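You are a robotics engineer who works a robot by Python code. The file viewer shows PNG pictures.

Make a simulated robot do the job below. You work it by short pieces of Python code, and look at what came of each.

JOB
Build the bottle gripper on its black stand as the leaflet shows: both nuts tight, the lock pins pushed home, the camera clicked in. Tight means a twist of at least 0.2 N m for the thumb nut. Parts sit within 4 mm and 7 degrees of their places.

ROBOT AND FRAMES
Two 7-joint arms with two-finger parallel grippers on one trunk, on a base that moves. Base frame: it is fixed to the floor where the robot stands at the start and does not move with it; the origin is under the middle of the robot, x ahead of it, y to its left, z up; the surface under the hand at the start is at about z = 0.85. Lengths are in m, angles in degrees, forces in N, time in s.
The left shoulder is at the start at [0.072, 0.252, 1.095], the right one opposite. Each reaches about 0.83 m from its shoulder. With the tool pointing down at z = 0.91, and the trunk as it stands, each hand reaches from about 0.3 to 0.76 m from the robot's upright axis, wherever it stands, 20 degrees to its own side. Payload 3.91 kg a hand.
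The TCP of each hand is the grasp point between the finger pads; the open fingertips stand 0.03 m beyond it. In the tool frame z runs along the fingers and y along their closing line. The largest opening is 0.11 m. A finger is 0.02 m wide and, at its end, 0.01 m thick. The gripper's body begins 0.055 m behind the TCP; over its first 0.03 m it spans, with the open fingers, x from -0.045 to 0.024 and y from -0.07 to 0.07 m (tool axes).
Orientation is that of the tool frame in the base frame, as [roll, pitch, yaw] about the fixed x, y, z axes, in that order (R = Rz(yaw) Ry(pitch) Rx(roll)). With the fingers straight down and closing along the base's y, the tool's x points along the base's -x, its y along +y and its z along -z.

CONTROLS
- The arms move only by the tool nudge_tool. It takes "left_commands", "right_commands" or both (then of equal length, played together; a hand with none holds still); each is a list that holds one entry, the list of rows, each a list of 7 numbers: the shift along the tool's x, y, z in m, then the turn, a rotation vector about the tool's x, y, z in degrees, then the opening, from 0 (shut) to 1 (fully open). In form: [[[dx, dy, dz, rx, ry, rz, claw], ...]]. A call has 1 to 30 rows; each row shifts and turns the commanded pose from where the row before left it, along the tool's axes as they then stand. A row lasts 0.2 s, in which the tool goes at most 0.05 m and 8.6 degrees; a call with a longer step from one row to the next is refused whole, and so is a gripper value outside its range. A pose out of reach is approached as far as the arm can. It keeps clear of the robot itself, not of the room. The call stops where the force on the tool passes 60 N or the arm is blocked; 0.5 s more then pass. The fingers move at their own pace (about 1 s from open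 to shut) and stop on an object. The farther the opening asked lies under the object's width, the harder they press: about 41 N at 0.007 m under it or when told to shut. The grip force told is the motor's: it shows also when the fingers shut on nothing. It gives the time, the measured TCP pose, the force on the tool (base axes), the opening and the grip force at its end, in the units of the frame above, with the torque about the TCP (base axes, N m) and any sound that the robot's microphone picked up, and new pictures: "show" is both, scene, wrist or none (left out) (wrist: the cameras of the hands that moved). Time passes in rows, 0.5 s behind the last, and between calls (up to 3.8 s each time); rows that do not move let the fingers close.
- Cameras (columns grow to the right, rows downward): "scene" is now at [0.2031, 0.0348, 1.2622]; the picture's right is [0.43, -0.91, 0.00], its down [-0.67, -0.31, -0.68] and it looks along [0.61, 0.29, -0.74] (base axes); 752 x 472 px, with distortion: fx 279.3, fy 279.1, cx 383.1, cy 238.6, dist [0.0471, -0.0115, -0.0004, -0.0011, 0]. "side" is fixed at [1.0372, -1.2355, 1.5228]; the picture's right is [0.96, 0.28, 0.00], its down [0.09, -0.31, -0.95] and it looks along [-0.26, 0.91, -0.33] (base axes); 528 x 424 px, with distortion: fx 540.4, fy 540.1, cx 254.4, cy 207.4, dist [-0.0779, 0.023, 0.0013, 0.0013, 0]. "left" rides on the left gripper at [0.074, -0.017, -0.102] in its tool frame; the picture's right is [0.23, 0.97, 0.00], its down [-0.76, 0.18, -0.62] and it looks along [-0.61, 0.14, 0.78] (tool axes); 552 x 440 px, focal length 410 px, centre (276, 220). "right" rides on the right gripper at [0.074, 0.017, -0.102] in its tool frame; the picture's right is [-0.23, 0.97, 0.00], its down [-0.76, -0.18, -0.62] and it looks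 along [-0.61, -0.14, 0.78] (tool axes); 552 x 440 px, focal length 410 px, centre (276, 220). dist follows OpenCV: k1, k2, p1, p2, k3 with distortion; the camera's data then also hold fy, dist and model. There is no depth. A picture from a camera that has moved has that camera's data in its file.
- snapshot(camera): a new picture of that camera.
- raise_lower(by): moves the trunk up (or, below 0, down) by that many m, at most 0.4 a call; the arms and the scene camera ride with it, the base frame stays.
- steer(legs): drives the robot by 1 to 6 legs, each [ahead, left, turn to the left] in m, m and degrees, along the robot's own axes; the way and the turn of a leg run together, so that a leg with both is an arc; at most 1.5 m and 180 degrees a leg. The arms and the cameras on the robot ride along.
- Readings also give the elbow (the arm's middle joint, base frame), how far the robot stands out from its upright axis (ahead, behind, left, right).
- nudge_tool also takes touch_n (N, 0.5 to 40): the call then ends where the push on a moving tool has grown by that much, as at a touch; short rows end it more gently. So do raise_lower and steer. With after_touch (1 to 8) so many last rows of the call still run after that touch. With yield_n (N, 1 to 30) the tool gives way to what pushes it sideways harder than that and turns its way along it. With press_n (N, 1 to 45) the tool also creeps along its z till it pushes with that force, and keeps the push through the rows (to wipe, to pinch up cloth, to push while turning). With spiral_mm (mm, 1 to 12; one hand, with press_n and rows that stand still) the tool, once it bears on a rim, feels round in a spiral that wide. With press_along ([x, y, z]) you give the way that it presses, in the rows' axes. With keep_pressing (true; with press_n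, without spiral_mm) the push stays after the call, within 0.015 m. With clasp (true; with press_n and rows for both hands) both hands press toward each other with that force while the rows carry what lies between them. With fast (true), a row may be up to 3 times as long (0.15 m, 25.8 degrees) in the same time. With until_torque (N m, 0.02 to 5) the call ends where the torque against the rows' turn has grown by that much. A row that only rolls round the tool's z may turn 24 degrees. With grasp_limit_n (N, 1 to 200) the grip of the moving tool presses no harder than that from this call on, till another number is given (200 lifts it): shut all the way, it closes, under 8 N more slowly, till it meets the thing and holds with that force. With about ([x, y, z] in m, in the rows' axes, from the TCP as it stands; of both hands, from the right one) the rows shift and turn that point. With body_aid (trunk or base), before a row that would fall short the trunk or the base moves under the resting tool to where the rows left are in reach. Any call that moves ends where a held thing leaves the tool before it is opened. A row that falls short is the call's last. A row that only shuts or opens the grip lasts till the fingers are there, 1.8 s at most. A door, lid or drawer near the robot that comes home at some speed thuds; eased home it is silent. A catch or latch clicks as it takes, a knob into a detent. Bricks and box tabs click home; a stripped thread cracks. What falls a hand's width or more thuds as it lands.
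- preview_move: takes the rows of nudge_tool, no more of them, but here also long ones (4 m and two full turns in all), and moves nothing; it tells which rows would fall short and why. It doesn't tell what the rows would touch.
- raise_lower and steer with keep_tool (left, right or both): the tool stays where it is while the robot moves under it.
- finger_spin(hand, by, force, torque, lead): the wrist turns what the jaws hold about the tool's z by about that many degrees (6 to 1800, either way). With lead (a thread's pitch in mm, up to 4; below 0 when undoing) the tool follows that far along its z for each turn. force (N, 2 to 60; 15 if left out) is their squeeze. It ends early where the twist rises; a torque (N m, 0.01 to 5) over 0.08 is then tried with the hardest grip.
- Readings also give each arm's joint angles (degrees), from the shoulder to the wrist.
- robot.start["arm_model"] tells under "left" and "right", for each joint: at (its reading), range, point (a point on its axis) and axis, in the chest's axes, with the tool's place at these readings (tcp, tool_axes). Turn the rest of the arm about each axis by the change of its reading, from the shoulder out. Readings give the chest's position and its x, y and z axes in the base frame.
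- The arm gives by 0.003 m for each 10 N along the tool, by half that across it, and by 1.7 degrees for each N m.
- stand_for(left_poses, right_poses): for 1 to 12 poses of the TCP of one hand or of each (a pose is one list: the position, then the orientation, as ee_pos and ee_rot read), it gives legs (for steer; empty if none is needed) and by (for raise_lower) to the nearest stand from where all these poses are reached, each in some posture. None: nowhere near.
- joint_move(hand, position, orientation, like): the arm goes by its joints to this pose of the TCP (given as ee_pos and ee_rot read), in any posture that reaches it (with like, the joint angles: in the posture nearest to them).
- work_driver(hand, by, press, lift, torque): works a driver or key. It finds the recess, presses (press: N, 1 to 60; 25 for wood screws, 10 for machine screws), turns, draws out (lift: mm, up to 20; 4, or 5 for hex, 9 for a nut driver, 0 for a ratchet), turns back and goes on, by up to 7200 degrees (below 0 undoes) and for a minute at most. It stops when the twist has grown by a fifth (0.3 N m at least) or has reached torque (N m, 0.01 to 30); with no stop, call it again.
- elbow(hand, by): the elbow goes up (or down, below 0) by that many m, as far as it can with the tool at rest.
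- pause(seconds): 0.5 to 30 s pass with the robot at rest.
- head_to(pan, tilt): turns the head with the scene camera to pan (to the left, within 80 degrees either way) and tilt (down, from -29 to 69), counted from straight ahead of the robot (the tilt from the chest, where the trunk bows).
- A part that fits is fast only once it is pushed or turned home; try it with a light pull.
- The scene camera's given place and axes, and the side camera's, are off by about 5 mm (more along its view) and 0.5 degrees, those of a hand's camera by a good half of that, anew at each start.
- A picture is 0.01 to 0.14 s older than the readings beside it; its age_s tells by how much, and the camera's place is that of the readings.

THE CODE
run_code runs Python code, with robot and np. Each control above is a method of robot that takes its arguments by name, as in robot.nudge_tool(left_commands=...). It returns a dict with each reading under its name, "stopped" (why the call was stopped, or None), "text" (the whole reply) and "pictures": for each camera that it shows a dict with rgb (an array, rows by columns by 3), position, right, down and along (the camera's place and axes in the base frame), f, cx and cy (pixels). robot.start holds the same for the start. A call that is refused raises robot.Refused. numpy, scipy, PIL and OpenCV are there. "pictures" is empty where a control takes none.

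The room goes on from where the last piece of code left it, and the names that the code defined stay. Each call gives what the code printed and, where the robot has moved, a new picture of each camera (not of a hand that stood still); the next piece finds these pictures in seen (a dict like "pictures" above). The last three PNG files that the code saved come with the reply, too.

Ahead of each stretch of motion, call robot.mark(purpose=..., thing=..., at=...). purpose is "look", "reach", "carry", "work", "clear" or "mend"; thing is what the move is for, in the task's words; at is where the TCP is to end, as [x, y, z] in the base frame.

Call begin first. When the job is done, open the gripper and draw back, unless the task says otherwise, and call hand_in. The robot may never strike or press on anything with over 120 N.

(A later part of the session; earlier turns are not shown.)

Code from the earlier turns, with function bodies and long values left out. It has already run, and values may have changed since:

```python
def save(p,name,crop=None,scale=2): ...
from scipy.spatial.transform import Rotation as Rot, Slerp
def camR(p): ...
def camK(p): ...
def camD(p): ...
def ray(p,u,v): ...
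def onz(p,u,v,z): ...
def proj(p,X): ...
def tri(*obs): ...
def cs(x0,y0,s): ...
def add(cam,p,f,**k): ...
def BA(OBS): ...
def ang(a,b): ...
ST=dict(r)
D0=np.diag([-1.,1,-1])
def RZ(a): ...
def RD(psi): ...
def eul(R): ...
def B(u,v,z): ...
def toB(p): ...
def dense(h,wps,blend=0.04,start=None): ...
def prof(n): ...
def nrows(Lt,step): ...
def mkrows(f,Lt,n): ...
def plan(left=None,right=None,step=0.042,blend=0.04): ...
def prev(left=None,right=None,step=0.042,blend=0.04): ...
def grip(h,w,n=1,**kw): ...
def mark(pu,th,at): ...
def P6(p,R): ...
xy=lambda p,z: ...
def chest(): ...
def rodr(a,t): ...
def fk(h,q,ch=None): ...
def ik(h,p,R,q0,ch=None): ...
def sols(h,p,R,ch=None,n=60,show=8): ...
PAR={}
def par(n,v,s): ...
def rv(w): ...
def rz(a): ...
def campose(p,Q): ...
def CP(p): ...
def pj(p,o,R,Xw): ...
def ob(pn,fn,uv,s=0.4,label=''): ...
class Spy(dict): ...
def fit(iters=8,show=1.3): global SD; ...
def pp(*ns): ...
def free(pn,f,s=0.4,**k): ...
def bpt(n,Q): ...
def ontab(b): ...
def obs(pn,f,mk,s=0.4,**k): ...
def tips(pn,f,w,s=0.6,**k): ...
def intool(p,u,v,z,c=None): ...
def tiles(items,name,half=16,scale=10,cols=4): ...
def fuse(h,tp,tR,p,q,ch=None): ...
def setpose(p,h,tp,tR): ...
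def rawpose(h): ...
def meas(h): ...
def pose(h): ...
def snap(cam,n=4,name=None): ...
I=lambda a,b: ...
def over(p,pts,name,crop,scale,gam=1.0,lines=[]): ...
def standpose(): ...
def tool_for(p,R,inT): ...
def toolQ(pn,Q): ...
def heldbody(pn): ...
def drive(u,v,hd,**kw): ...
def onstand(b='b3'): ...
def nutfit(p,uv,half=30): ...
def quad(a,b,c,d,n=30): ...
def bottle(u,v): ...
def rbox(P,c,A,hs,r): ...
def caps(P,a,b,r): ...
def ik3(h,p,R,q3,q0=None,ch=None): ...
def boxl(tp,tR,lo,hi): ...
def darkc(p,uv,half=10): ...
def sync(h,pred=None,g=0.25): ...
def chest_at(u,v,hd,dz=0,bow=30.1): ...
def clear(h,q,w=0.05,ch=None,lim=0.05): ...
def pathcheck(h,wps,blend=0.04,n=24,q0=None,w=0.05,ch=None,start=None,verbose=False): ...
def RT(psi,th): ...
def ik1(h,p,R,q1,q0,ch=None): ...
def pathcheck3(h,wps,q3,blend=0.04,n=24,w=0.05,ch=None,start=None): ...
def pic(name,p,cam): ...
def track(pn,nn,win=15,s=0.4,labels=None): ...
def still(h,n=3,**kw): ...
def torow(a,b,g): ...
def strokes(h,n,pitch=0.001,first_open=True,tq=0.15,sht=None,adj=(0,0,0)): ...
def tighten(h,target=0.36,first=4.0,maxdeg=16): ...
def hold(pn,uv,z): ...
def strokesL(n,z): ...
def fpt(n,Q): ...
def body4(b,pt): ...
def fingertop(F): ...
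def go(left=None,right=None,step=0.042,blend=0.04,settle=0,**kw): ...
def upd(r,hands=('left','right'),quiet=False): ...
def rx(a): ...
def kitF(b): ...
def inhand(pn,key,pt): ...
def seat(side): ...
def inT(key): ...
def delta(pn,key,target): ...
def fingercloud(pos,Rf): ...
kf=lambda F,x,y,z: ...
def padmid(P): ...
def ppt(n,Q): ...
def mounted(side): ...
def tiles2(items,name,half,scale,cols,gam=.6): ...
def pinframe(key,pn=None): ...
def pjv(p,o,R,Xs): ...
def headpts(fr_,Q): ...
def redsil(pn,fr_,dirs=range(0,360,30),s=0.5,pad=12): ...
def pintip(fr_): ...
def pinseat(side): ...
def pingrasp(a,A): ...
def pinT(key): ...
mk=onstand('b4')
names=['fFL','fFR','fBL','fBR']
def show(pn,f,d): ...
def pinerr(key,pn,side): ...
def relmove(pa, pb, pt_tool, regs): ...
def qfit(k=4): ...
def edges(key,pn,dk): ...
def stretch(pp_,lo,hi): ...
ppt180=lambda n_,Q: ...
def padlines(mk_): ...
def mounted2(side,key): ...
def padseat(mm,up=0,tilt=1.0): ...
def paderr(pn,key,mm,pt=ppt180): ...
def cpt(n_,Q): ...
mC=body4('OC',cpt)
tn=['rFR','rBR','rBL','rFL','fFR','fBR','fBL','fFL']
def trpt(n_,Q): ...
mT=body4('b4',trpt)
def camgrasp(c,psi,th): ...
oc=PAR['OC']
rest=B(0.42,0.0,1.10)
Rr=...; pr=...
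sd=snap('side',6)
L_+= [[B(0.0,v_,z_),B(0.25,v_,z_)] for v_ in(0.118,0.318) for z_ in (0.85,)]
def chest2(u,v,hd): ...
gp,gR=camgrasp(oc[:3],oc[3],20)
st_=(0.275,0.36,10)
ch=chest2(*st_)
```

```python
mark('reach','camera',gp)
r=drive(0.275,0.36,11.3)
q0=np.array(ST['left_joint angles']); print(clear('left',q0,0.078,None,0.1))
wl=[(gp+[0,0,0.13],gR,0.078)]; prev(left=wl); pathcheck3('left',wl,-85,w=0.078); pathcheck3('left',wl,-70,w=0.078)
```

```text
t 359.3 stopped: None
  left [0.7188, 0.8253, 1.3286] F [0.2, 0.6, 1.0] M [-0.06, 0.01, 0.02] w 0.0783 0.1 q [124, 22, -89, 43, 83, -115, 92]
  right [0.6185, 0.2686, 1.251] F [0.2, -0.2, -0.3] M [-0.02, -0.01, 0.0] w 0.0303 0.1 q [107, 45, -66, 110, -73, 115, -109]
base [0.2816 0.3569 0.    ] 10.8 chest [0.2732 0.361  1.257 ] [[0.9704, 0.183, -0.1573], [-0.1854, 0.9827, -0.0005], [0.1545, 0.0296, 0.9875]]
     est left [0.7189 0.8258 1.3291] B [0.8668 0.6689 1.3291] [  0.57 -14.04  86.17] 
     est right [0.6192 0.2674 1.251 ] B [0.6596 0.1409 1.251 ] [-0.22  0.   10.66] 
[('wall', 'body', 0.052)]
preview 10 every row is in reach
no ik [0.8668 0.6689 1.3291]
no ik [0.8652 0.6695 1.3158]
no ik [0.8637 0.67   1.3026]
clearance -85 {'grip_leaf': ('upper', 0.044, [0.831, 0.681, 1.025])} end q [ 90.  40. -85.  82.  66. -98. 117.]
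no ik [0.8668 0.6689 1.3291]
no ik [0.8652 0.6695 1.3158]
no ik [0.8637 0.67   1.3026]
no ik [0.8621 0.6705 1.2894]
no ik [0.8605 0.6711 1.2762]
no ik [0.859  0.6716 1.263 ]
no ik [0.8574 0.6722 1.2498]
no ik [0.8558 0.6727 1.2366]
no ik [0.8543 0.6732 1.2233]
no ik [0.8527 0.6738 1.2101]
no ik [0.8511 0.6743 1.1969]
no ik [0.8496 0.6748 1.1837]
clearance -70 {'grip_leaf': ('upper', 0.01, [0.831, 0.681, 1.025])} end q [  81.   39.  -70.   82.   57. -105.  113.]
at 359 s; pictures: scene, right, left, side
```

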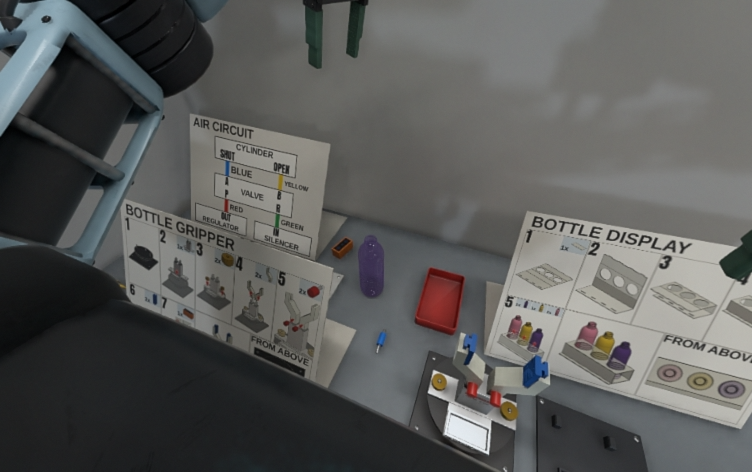

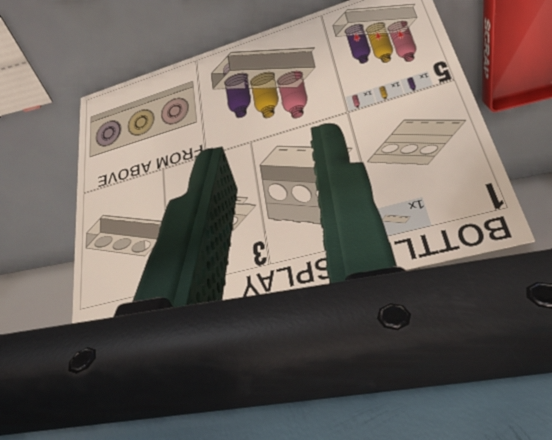

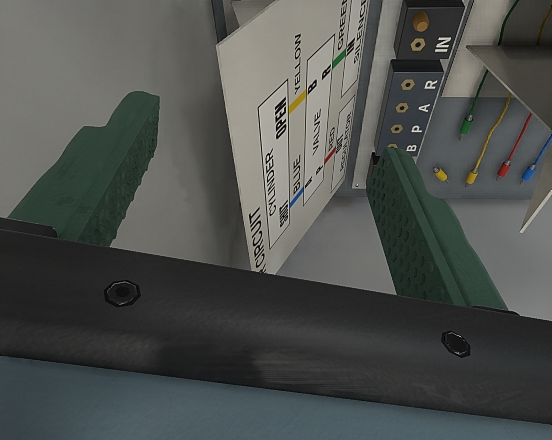

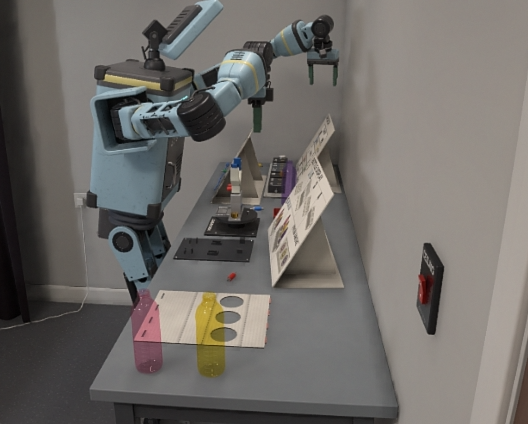

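```python
pl_,Rl=pose('left'); q1=ik3('left',pl_,Rl,-135,q0); by=fk('left',q1)[2][3][2]-fk('left',q0)[2][3][2]; print(q1,by,ST['left_elbow'],fk('left',q0)[2][3])
r=upd(robot.elbow(hand='left',by=float(by)),['left']); sync('left'); q0=np.array(ST['left_joint angles'])
if q0[2]<-115:
    wl=[(gp+[0,0,0.13]-rz(oc[3])@[0.012,0,0],gR,0.078)]; pathcheck3('left',wl,q0[2]+25,w=0.078)
    r=go(left=wl,step=0.045); q0=np.array(ST['left_joint angles']); print(clear('left',q0,0.078,None,0.1))
    p=snap('left',6,name='L34'); cn=['bFL','bFR','tFL','tFR','tBL','tBR']; dC={k:mC(k)(PAR) for k in cn}
    over(p,list(dC.values()),'a.png',(180,0,380,130),7,0.8); show('L34',cs(180,0,7),dC)
```

```text
[ 138.198    16.3899 -135.       42.5917  122.6379  -99.5605   87.9705] 0.05567785847801199 [0.4349, 0.8066, 1.3875] [0.4374 0.8085 1.3868]
t 361.1 stopped: None
  left [0.718, 0.825, 1.3297] F [0.6, 0.8, 0.2] M [-0.05, -0.02, -0.01] w 0.0783 0.1 q [138, 17, -133, 43, 121, -100, 88]
     est left [0.718  0.8252 1.3297] B [0.8658 0.6685 1.3297] [  0.24 -14.11  86.19] 
clearance -107.80000000000001 {} end q [ 105.   38. -108.   83.   79.  -87.  122.]
t 363.6 stopped: None
  left [0.6789, 0.817, 1.0237] F [0.4, 0.8, -0.5] M [-0.02, 0.0, 0.0] w 0.0783 0.0 q [114, 34, -124, 83, 89, -78, 123]
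     est left [0.6805 0.8187 1.0251] B [0.8277 0.6695 1.0251] [  0.03 -19.99  86.93] ('meas-pred mm', array([-1.3, -1.3, -1. ]))
[('air_leaf', 'box', 0.079), ('purple', 'cam', 0.062), ('wall', 'body', 0.095)]
L34 {'bFL': (1116, -290), 'bFR': (418, -488), 'tFL': (1119, -107), 'tFR': (372, -310), 'tBL': (1009, 204), 'tBR': (330, 31)}
at 364 s; pictures: scene, left, side, a.png
```

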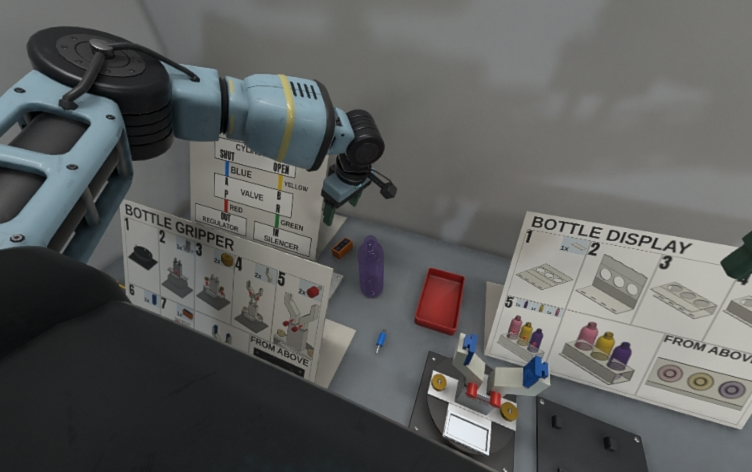

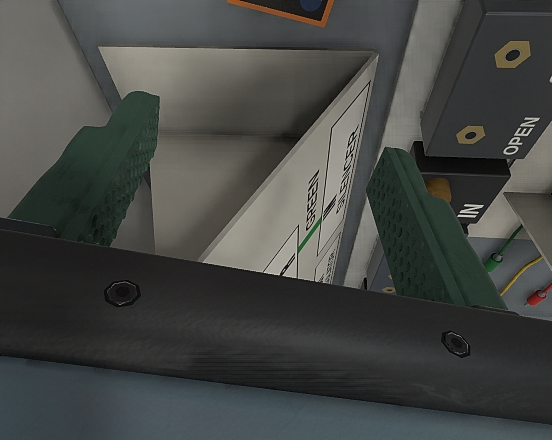

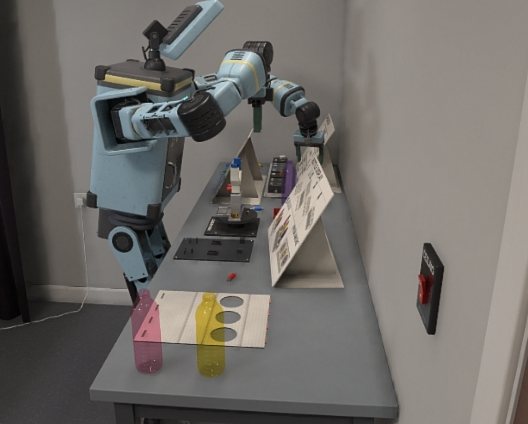

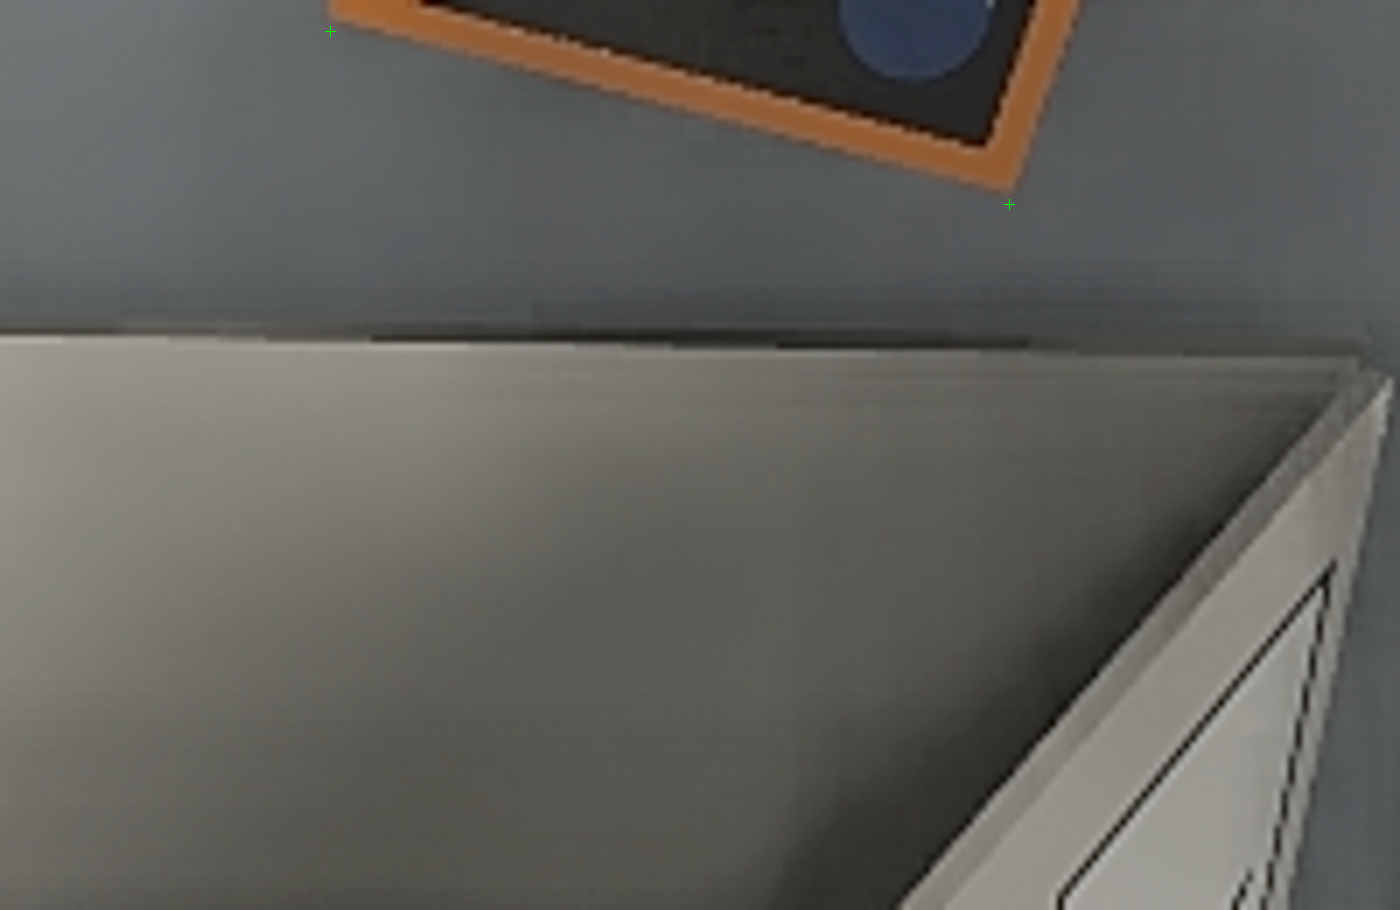

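```python
obs('L34',cs(180,0,7),mC,0.4,tBL=(1013,193),tBR=(331,19)); qfit(); tp,tR=toolQ('L34',PAR); oc=PAR['OC'].copy(); gp,gR=camgrasp(oc[:3],oc[3],20)
pl_,Rl=pose('left'); tgt=gp+(pl_-tp)*0.6; print(toB(pl_-tp))
wl=[(tgt+[0,0,0.04]-rz(oc[3])@[0.006,0,0],gR,0.076),(tgt,gR,0.074)]; pathcheck3('left',wl,-115,w=0.078)
r=go(left=wl,step=0.03); q0=np.array(ST['left_joint angles']); print(clear('left',q0,0.078,None,0.06))
p=snap('left',6,name='L35'); dC={k:mC(k)(PAR) for k in cn}
over(p,list(dC.values()),'a.png',(130,60,410,260),5,0.8); show('L35',cs(130,60,5),dC)
```

```text
rms 0.73  )]

[0.0013 0.0005 0.0007]
clearance -115 {'purple': ('cam', 0.028, [0.831, 0.681, 0.896]), 'air_leaf': ('box', 0.037, [0.831, 0.681, 0.896]), 'grip_leaf': ('fore', 0.037, [0.831, 0.681, 0.896])} end q [  94.   34. -115.   73.   75.  -72.  123.]
t 365.4 stopped: None
  left [0.6804, 0.8282, 0.895] F [-0.5, 0.0, 0.1] M [-0.01, 0.03, -0.06] w 0.0755 0.0 q [99, 31, -124, 73, 82, -68, 124]
     est left [0.6817 0.8307 0.8957] B [0.8313 0.681  0.8957] [  0.05 -19.98  86.98] ('meas-pred mm', array([-1.6, -2.3, -0. ]))
[('grip_leaf', 'fore', 0.054), ('air_leaf', 'box', 0.038), ('purple', 'cam', 0.027)]
L35 {'bFL': (1117, 226), 'bFR': (352, 46), 'tFL': (1129, 508), 'tFR': (279, 327), 'tBL': (1000, 717), 'tBR': (264, 574)}
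at 365 s; pictures: scene, left, side, a.png
```

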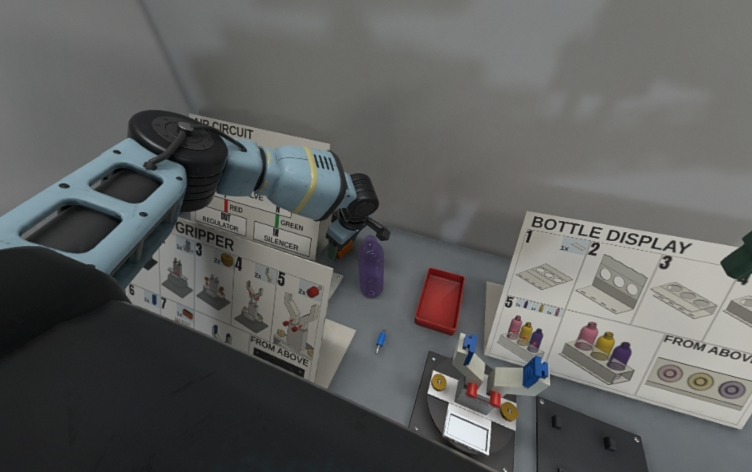

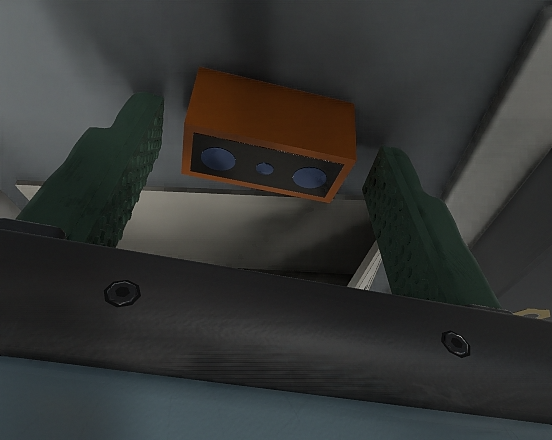

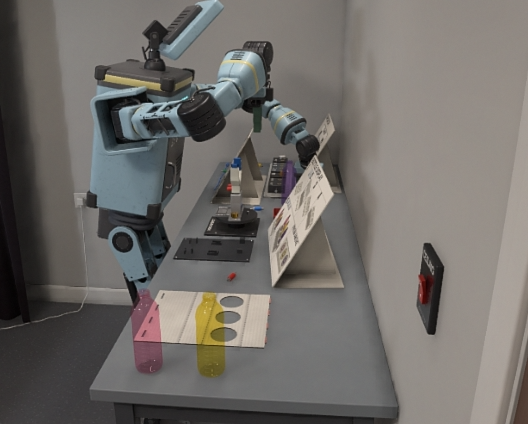

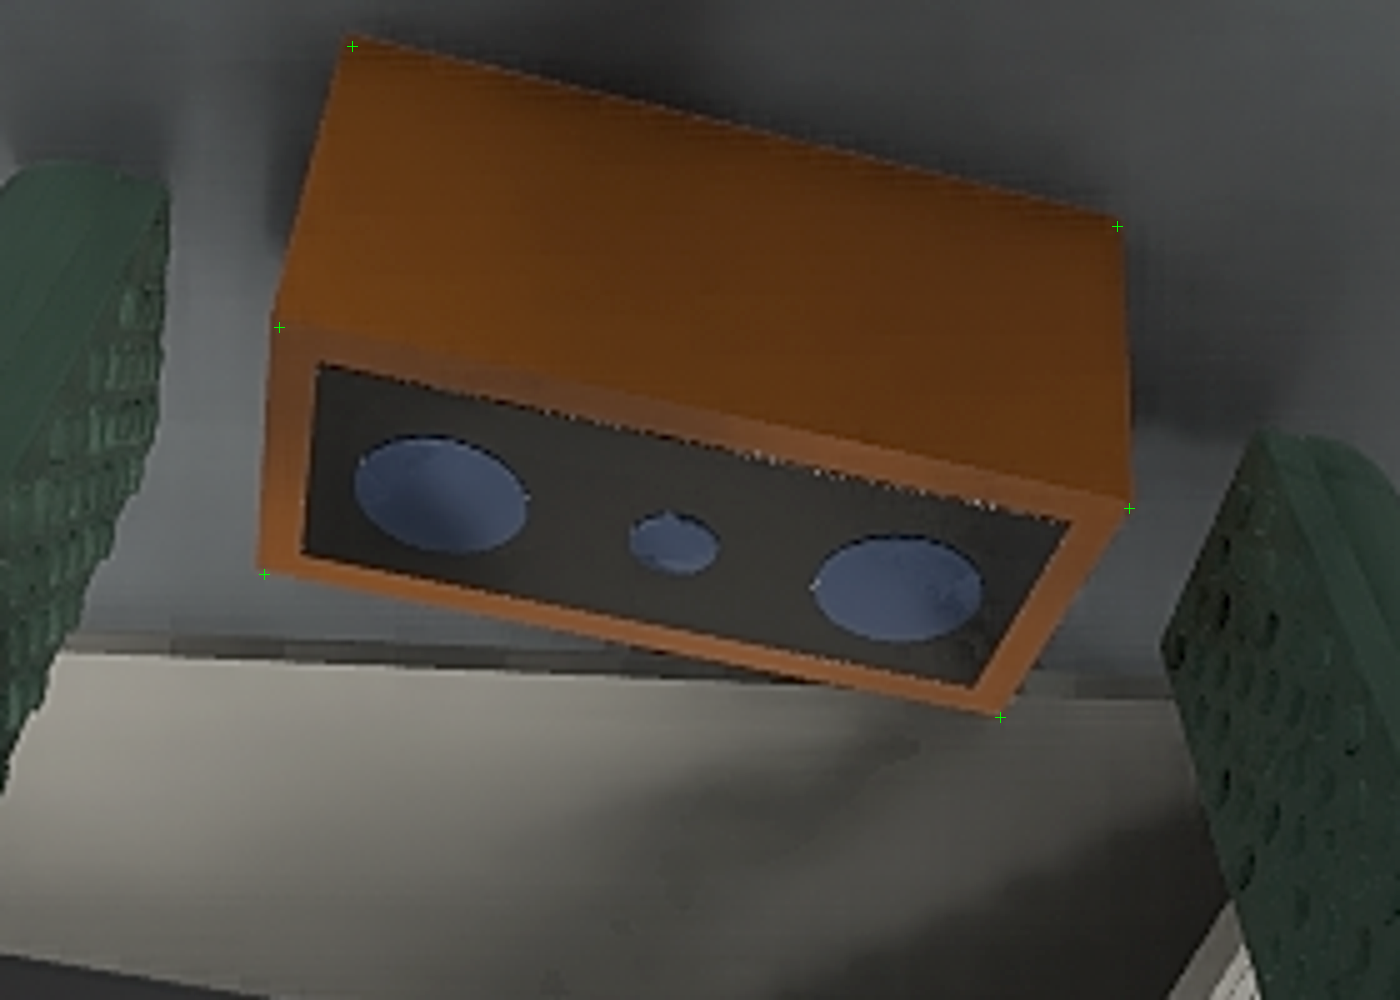

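```python
obs('L35',cs(130,60,5),mC,0.5,bFL=(1121,219),bFR=(346,33),tFL=(1135,501),tFR=(272,316),tBL=(1001,714),tBR=(257,569)); qfit(); pp('CM','OC')
r=grip('left',0.0,grasp_limit_n=200)
p=snap('left',8,name='L36'); over(p,[],'a.png',(160,55,380,215),7,0.6)
tp,tR=toolQ('L35',PAR); print(tR.T@(PAR['OC'][:3]-tp), rz(PAR['OC'][3]).T@(tp+tR@[0.01,0,0.03]-PAR['OC'][:3]))
```

```text
rms 0.73  'L10', 'bBL', [0.8, 1.0])]

  CM [0.013  0.0281 0.0268] +- [0.0001 0.0001 0.0002]
  OC [ 0.6816  0.8382  0.8522 86.8711] +- [0.0003 0.0005 0.0006 0.1464]
t 366.5 stopped: None
   left_mean force : [0.24, 0.02, 0.04]
  left [0.6802, 0.8286, 0.895] F [-0.1, -0.2, -0.1] M [-0.01, -0.01, 0.03] w 0.055 41.1 q [99, 31, -124, 73, 82, -68, 124]
[ 0.0063 -0.0015  0.0437] [-0.0081  0.0013  0.0116]
at 367 s; pictures: scene, left, side, a.png
```

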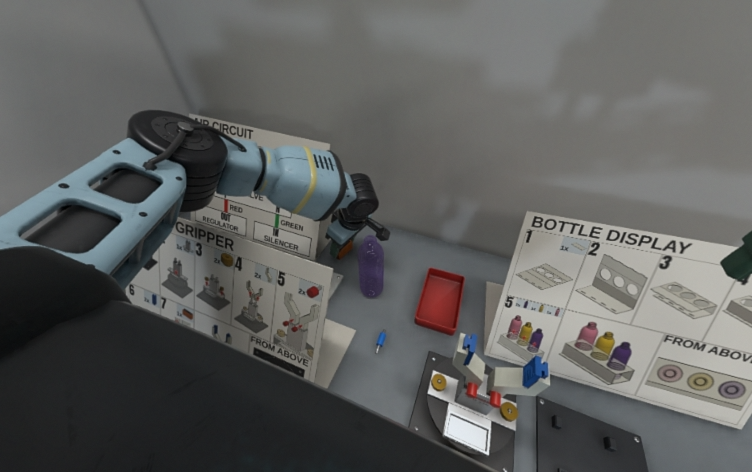

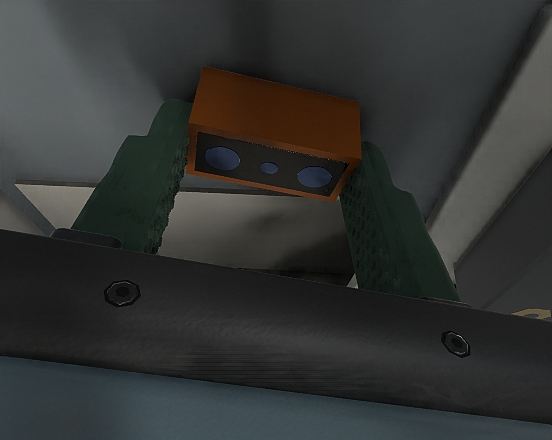

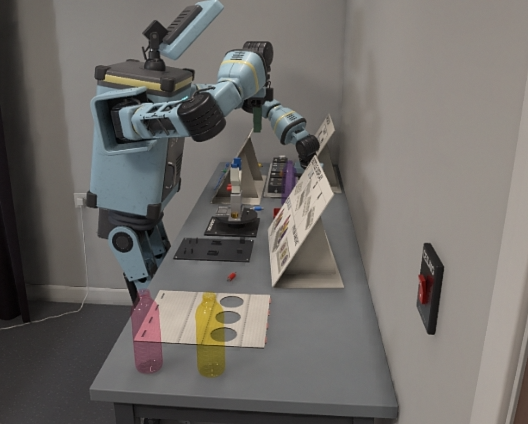

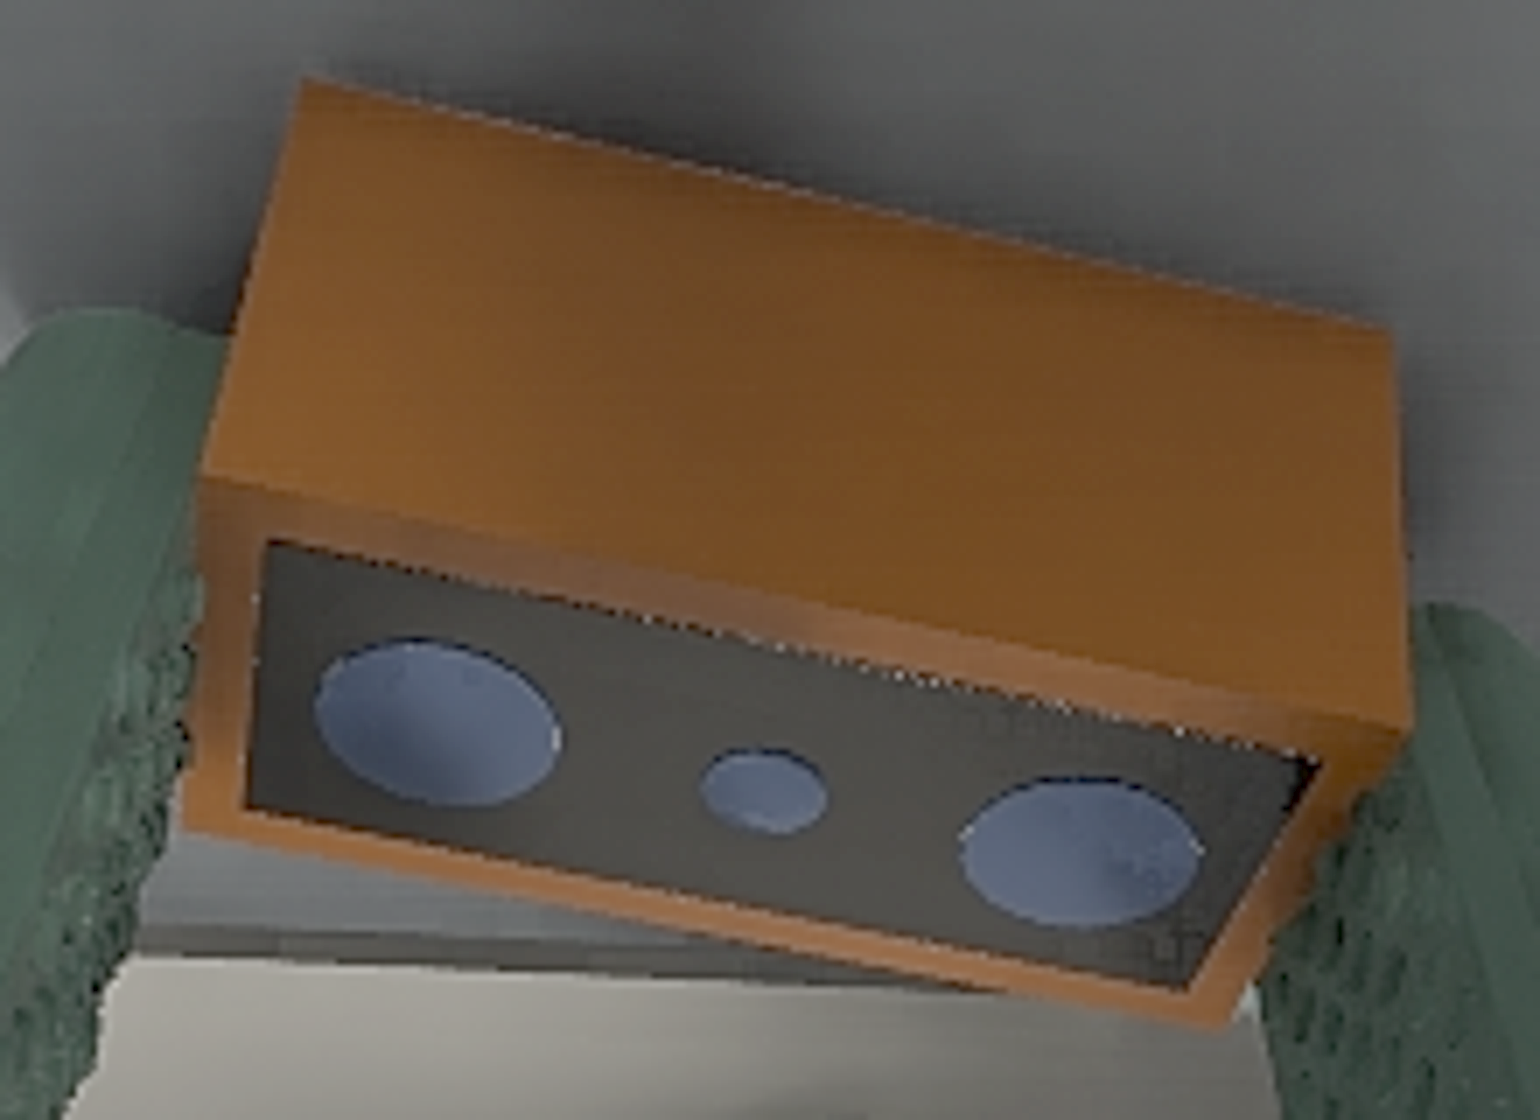

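```python
par('HC',[0.0065,0,0.0437,0,np.radians(20),0],np.array([.002,.0002,.001,.004,.02,.004]))
obs('L36',cs(160,55,7),inhand('L36','HC',cpt),0.4,bFR=(302,77),bFL=(1393,332),tFR=(200,473),tFL=(1414,730),tBR=(180,828),tBL=(1226,1032)); qfit(); pp('HC','CM')
def camseat(up=0): b=PAR['b4']; t=PAR['TM']; return b[:3]+rz(b[3])@[t[0],0,t[4]+up],rz(b[3])
cp_,cR=tool_for(*camseat(),inT('HC')); print(toB(cp_),eul(cR@D0))
pose6=lambda p_,R_:[*map(float,p_),*map(float,Rot.from_matrix(R_).as_euler('xyz',degrees=True))]
print(robot.stand_for(left_poses=[pose6(cp_,cR),pose6(cp_+B(-0.02,0.02,0.08),cR)])['text'])
for st_ in [(0.2816,0.357,10.8),(0.2,0.3,10.8),(0.15,0.28,10.8),(0.1,0.26,10.8),(0.1,0.3,10.8)]:
    ch=chest2(*st_); print(st_)
    for q3 in (-85,-100,-120):
        q=ik3('left',cp_,cR,q3,[100,30,q3,90,100,-70,60],ch)
        if q is not None: print('    ',q.round().astype(int).tolist(),clear('left',q,0.07,ch,0.06))
```

```text
rms 0.72   ('L10', 'bBL', [0.8, 1.0])]

  HC [ 0.0072 -0.      0.0432  0.0029  0.3438 -0.0021] +- [0.0002 0.0001 0.0005 0.0028 0.0059 0.0024]
  CM [0.0129 0.0281 0.0268] +- [0.0001 0.0001 0.0002]
[0.5173 0.3092 0.9525] [  0.1918 -19.6959  11.5428]
legs: []
by: 0.0
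(0.2816, 0.357, 10.8)
     [77, 0, -100, 123, 50, -105, 122] [('grip_leaf', 'upper', -0.046), ('asm', 'box', 0.026), ('fingL', 'bulge', 0.014), ('fingR', 'box', 0.023), ('pads', 'bulge', 0.01), ('pins', 'box', 0.024)]
     [111, -12, -120, 123, 68, -71, 141] [('asm', 'box', 0.027), ('fingL', 'box', 0.023), ('fingR', 'box', 0.023), ('pads', 'box', 0.036), ('pins', 'box', 0.024)]
(0.2, 0.3, 10.8)
     [67, 16, -85, 122, 41, -106, 98] [('grip_leaf', 'upper', 0.009), ('asm', 'box', 0.026), ('fingL', 'box', 0.023), ('fingR', 'box', 0.023), ('pads', 'box', 0.036), ('pins', 'box', 0.024)]
     [84, 15, -100, 122, 51, -93, 110] [('grip_leaf', 'upper', 0.016), ('asm', 'box', 0.026), ('fingL', 'box', 0.023), ('fingR', 'box', 0.023), ('pads', 'bulge', 0.035), ('pins', 'box', 0.024)]
     [107, 7, -120, 122, 62, -72, 124] [('asm', 'box', 0.026), ('fingL', 'box', 0.023), ('fingR', 'box', 0.023), ('pads', 'box', 0.036), ('pins', 'box', 0.024)]
(0.15, 0.28, 10.8)
     [71, 20, -85, 117, 45, -99, 92] [('grip_leaf', 'upper', 0.059), ('asm', 'box', 0.026), ('fingL', 'box', 0.023), ('fingR', 'box', 0.023), ('pads', 'box', 0.036), ('pins', 'box', 0.024)]
     [86, 20, -100, 117, 53, -87, 102] [('asm', 'box', 0.026), ('fingL', 'box', 0.023), ('fingR', 'box', 0.023), ('pads', 'box', 0.036), ('pins', 'box', 0.024)]
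     [107, 13, -120, 117, 63, -68, 114] [('asm', 'box', 0.026), ('fingL', 'box', 0.023), ('fingR', 'box', 0.023), ('pads', 'box', 0.036), ('pins', 'box', 0.024)]
(0.1, 0.26, 10.8)
     [75, 23, -85, 111, 48, -92, 86] [('asm', 'box', 0.026), ('fingL', 'box', 0.023), ('fingR', 'box', 0.023), ('pads', 'box', 0.036), ('pins', 'box', 0.024)]
     [89, 23, -100, 111, 56, -81, 94] [('asm', 'box', 0.026), ('fingL', 'box', 0.023), ('fingR', 'box', 0.023), ('pads', 'box', 0.036), ('pins', 'box', 0.024)]
     [106, 17, -120, 111, 65, -65, 104] [('asm', 'box', 0.026), ('fingL', 'box', 0.023), ('fingR', 'box', 0.023), ('pads', 'box', 0.036), ('pins', 'box', 0.024)]
(0.1, 0.3, 10.8)
     [75, 17, -85, 106, 47, -93, 87] [('asm', 'box', 0.026), ('fingL', 'box', 0.023), ('fingR', 'box', 0.023), ('pads', 'box', 0.036), ('pins', 'box', 0.024)]
     [89, 16, -100, 106, 57, -82, 96] [('asm', 'box', 0.026), ('fingL', 'box', 0.023), ('fingR', 'box', 0.023), ('pads', 'box', 0.036), ('pins', 'box', 0.024)]
     [107, 9, -120, 106, 68, -64, 105] [('asm', 'box', 0.026), ('fingL', 'box', 0.023), ('fingR', 'box', 0.023), ('pads', 'box', 0.036), ('pins', 'box', 0.024)]
at 367 s; pictures: scene, side
```

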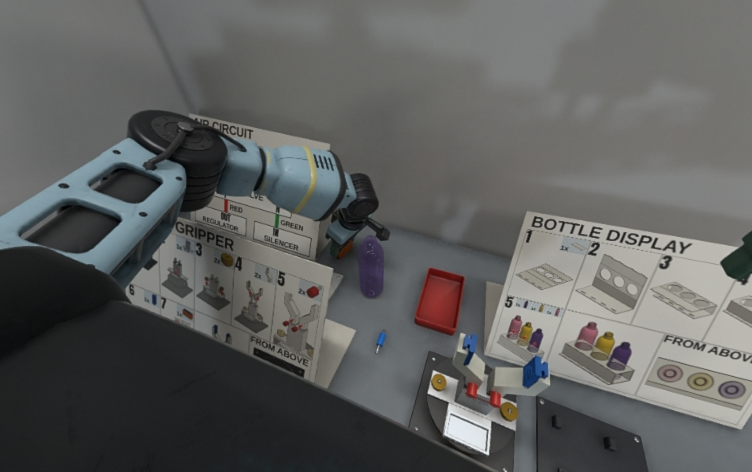

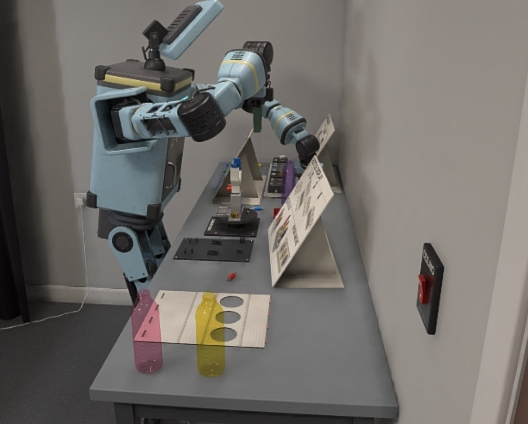

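```python
pl_,Rl=pose('left')
wl=[(pl_+[0,0,0.2]-rz(oc[3])@[0.008,0,0],Rl,0),(B(0.80,0.63,1.18),RT(70,19.7),0),(B(0.68,0.49,1.20),RT(30,19.7),0)]
pv=prev(left=wl); b1=pathcheck3('left',wl,-120,w=0.056); b2=pathcheck3('left',wl,-108,w=0.056)
if 'every row' in pv['text']:
    mark('carry','camera',cp_)
    r=go(left=wl,step=0.04); q0=np.array(ST['left_joint angles']); bad=[]
    for h in('left','right'):
        for s_ in np.linspace(0,1,6): bad+=clear(h,np.array(ST[h+'_joint angles']),0.06,chest2(0.2816-s_*0.17,0.357-s_*0.09,10.8),0.06)
    print(bad)
    if not r['stopped'] and not bad and ST['left_grip_width']>0.05: r=drive(0.11,0.27,11.3)
```

```text
preview 15 every row is in reach
clearance -120 {'grip_leaf': ('fore', 0.047, [0.831, 0.681, 0.896]), 'air_leaf': ('box', 0.037, [0.831, 0.681, 0.896]), 'purple': ('cam', 0.028, [0.831, 0.681, 0.896])} end q [ 147.   28. -120.  119.  105.  -72.   99.]
clearance -108 {'grip_leaf': ('fore', 0.023, [0.831, 0.681, 0.896]), 'air_leaf': ('box', 0.037, [0.831, 0.681, 0.896]), 'purple': ('cam', 0.028, [0.831, 0.681, 0.896])} end q [ 136.   32. -108.  119.   99.  -82.  102.]
t 370.2 stopped: None
  left [0.5703, 0.6127, 1.2001] F [-0.8, 0.1, -0.8] M [0.0, 0.05, 0.0] w 0.055 41.1 q [133, 33, -105, 119, 98, -85, 102]
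     est left [0.5706 0.6136 1.2002] B [0.6798 0.4899 1.2002] [  0.01 -19.7   30.02] ('meas-pred mm', array([-0.6, -0.5,  0.7]))
[]
t 372.3 stopped: None
  left [0.4221, 0.497, 1.1997] F [-0.2, 0.4, -0.8] M [0.01, 0.02, -0.01] w 0.055 41.3 q [133, 33, -105, 119, 98, -85, 102]
  right [0.4722, 0.152, 1.2496] F [0.3, 0.0, -0.8] M [0.01, 0.03, 0.02] w 0.0303 0.0 q [107, 44, -67, 110, -73, 115, -109]
base [0.1155 0.2693 0.    ] 11.1 chest [0.1042 0.2715 1.2576] [[0.9694, 0.1917, -0.1533], [-0.194, 0.981, -0.0003], [0.1504, 0.03, 0.9882]]
     est left [0.4223 0.4967 1.2005] B [0.5115 0.4043 1.2005] [  0.18 -19.53  30.59] 
     est right [0.4729 0.1514 1.2501] B [0.4934 0.0558 1.2501] [-0.21 -0.02 11.17]
at 372 s; pictures: scene, right, left, side
```

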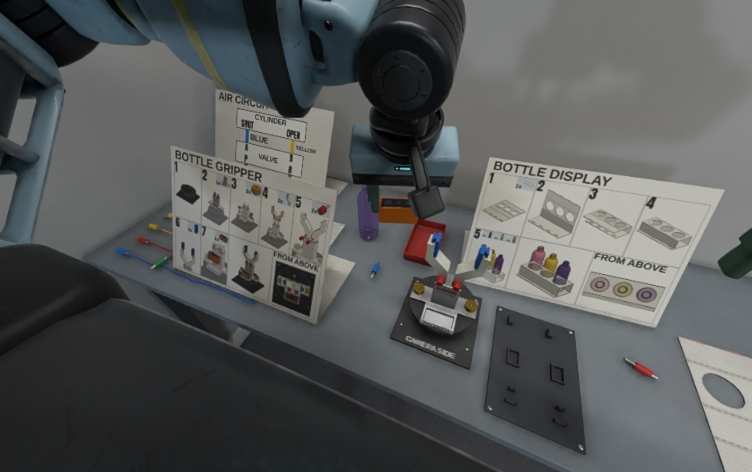

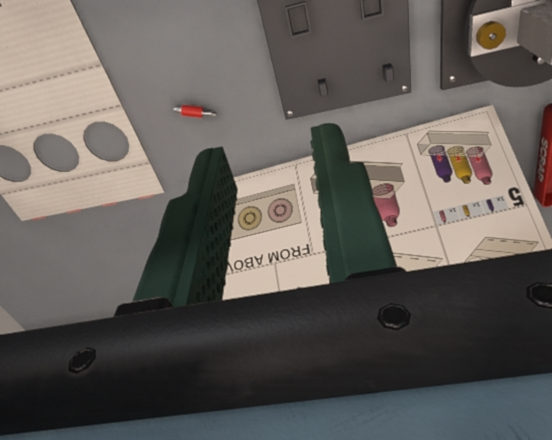

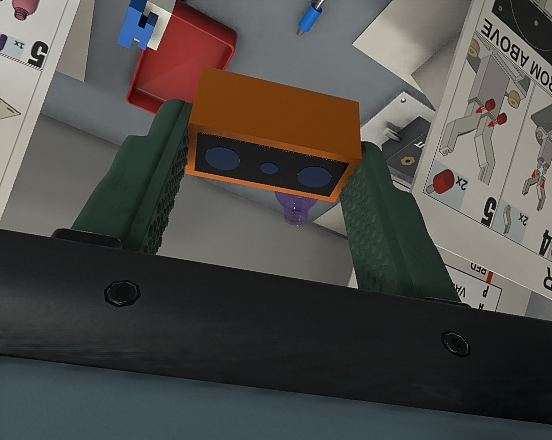

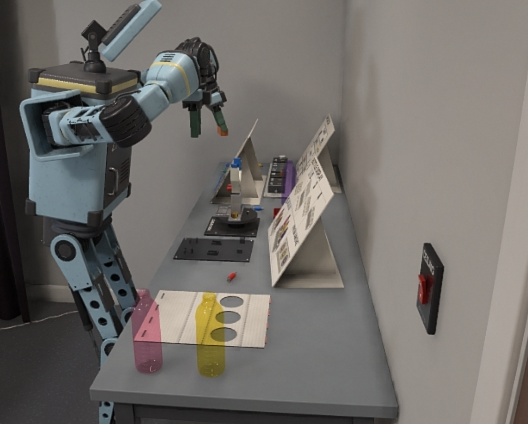

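```python
wl=[(cp_+B(-0.03,0.015,0.14),cR,0),(cp_+B(-0.016,0,0.055),cR,0),(cp_+[0,0,0.011],cR,0)]
pv=prev(left=wl); pathcheck3('left',wl,-100,w=0.056); pathcheck3('left',wl,-85,w=0.056)
if 'every row' in pv['text']:
    r=go(left=wl,step=0.033,settle=1)
    p=snap('left',8,name='L37'); s=snap('scene',12,name='S23')
    d={n_:mk(n_)(PAR) for n_ in names}; d.update({n_:PAR[n_] for n_ in ['stLt','stRt','sFL','sFR','sBL','sBR','kBL']}); d.update({k:mT(k)(PAR) for k in tn[:4]})
    over(p,list(d.values()),'a.png',(60,0,500,260),3.8,0.7); show('L37',cs(60,0,3.8),d)
    over(s,[],'c.png',(385,260,485,360),10,0.7)
```

```text
preview 9 every row is in reach
clearance -100 {'pads': ('box', 0.033, [0.517, 0.309, 0.963]), 'fingL': ('box', 0.025, [0.517, 0.309, 0.963]), 'fingR': ('box', 0.025, [0.517, 0.309, 0.963]), 'asm': ('box', 0.035, [0.517, 0.309, 0.963]), 'pins': ('body', 0.033, [0.517, 0.309, 0.963])} end q [  89.   21. -100.  112.   57.  -83.   96.]
clearance -85 {'pads': ('box', 0.033, [0.517, 0.309, 0.963]), 'fingL': ('box', 0.025, [0.517, 0.309, 0.963]), 'fingR': ('box', 0.025, [0.517, 0.309, 0.963]), 'asm': ('box', 0.035, [0.517, 0.309, 0.963]), 'pins': ('body', 0.033, [0.517, 0.309, 0.963])} end q [ 75.  21. -85. 112.  49. -94.  88.]
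t 374.9 stopped: None
  left [0.4459, 0.4041, 0.9635] F [-0.7, 0.2, -0.5] M [-0.02, 0.02, -0.02] w 0.055 41.7 q [107, 14, -119, 112, 66, -66, 106]
     est left [0.4467 0.4045 0.9636] B [0.5173 0.3091 0.9636] [  0.16 -19.65  11.61] ('meas-pred mm', array([-0.1, -0.4,  0.4]))
L37 {'fFL': (1314, 656), 'fFR': (172, 409), 'fBL': (1184, 817), 'fBR': (208, 625), 'stLt': (1158, 820), 'stRt': (274, 644), 'sFL': (1470, 130), 'sFR': (245, -217), 'sBL': (1089, 718), 'sBR': (301, 549), 'kBL': (-35, 470), 'rFR': (548, 195), 'rBR': (528, 424), 'rBL': (1054, 541), 'rFL': (1156, 343)}
at 375 s; pictures: scene, left, side, a.png, c.png
```

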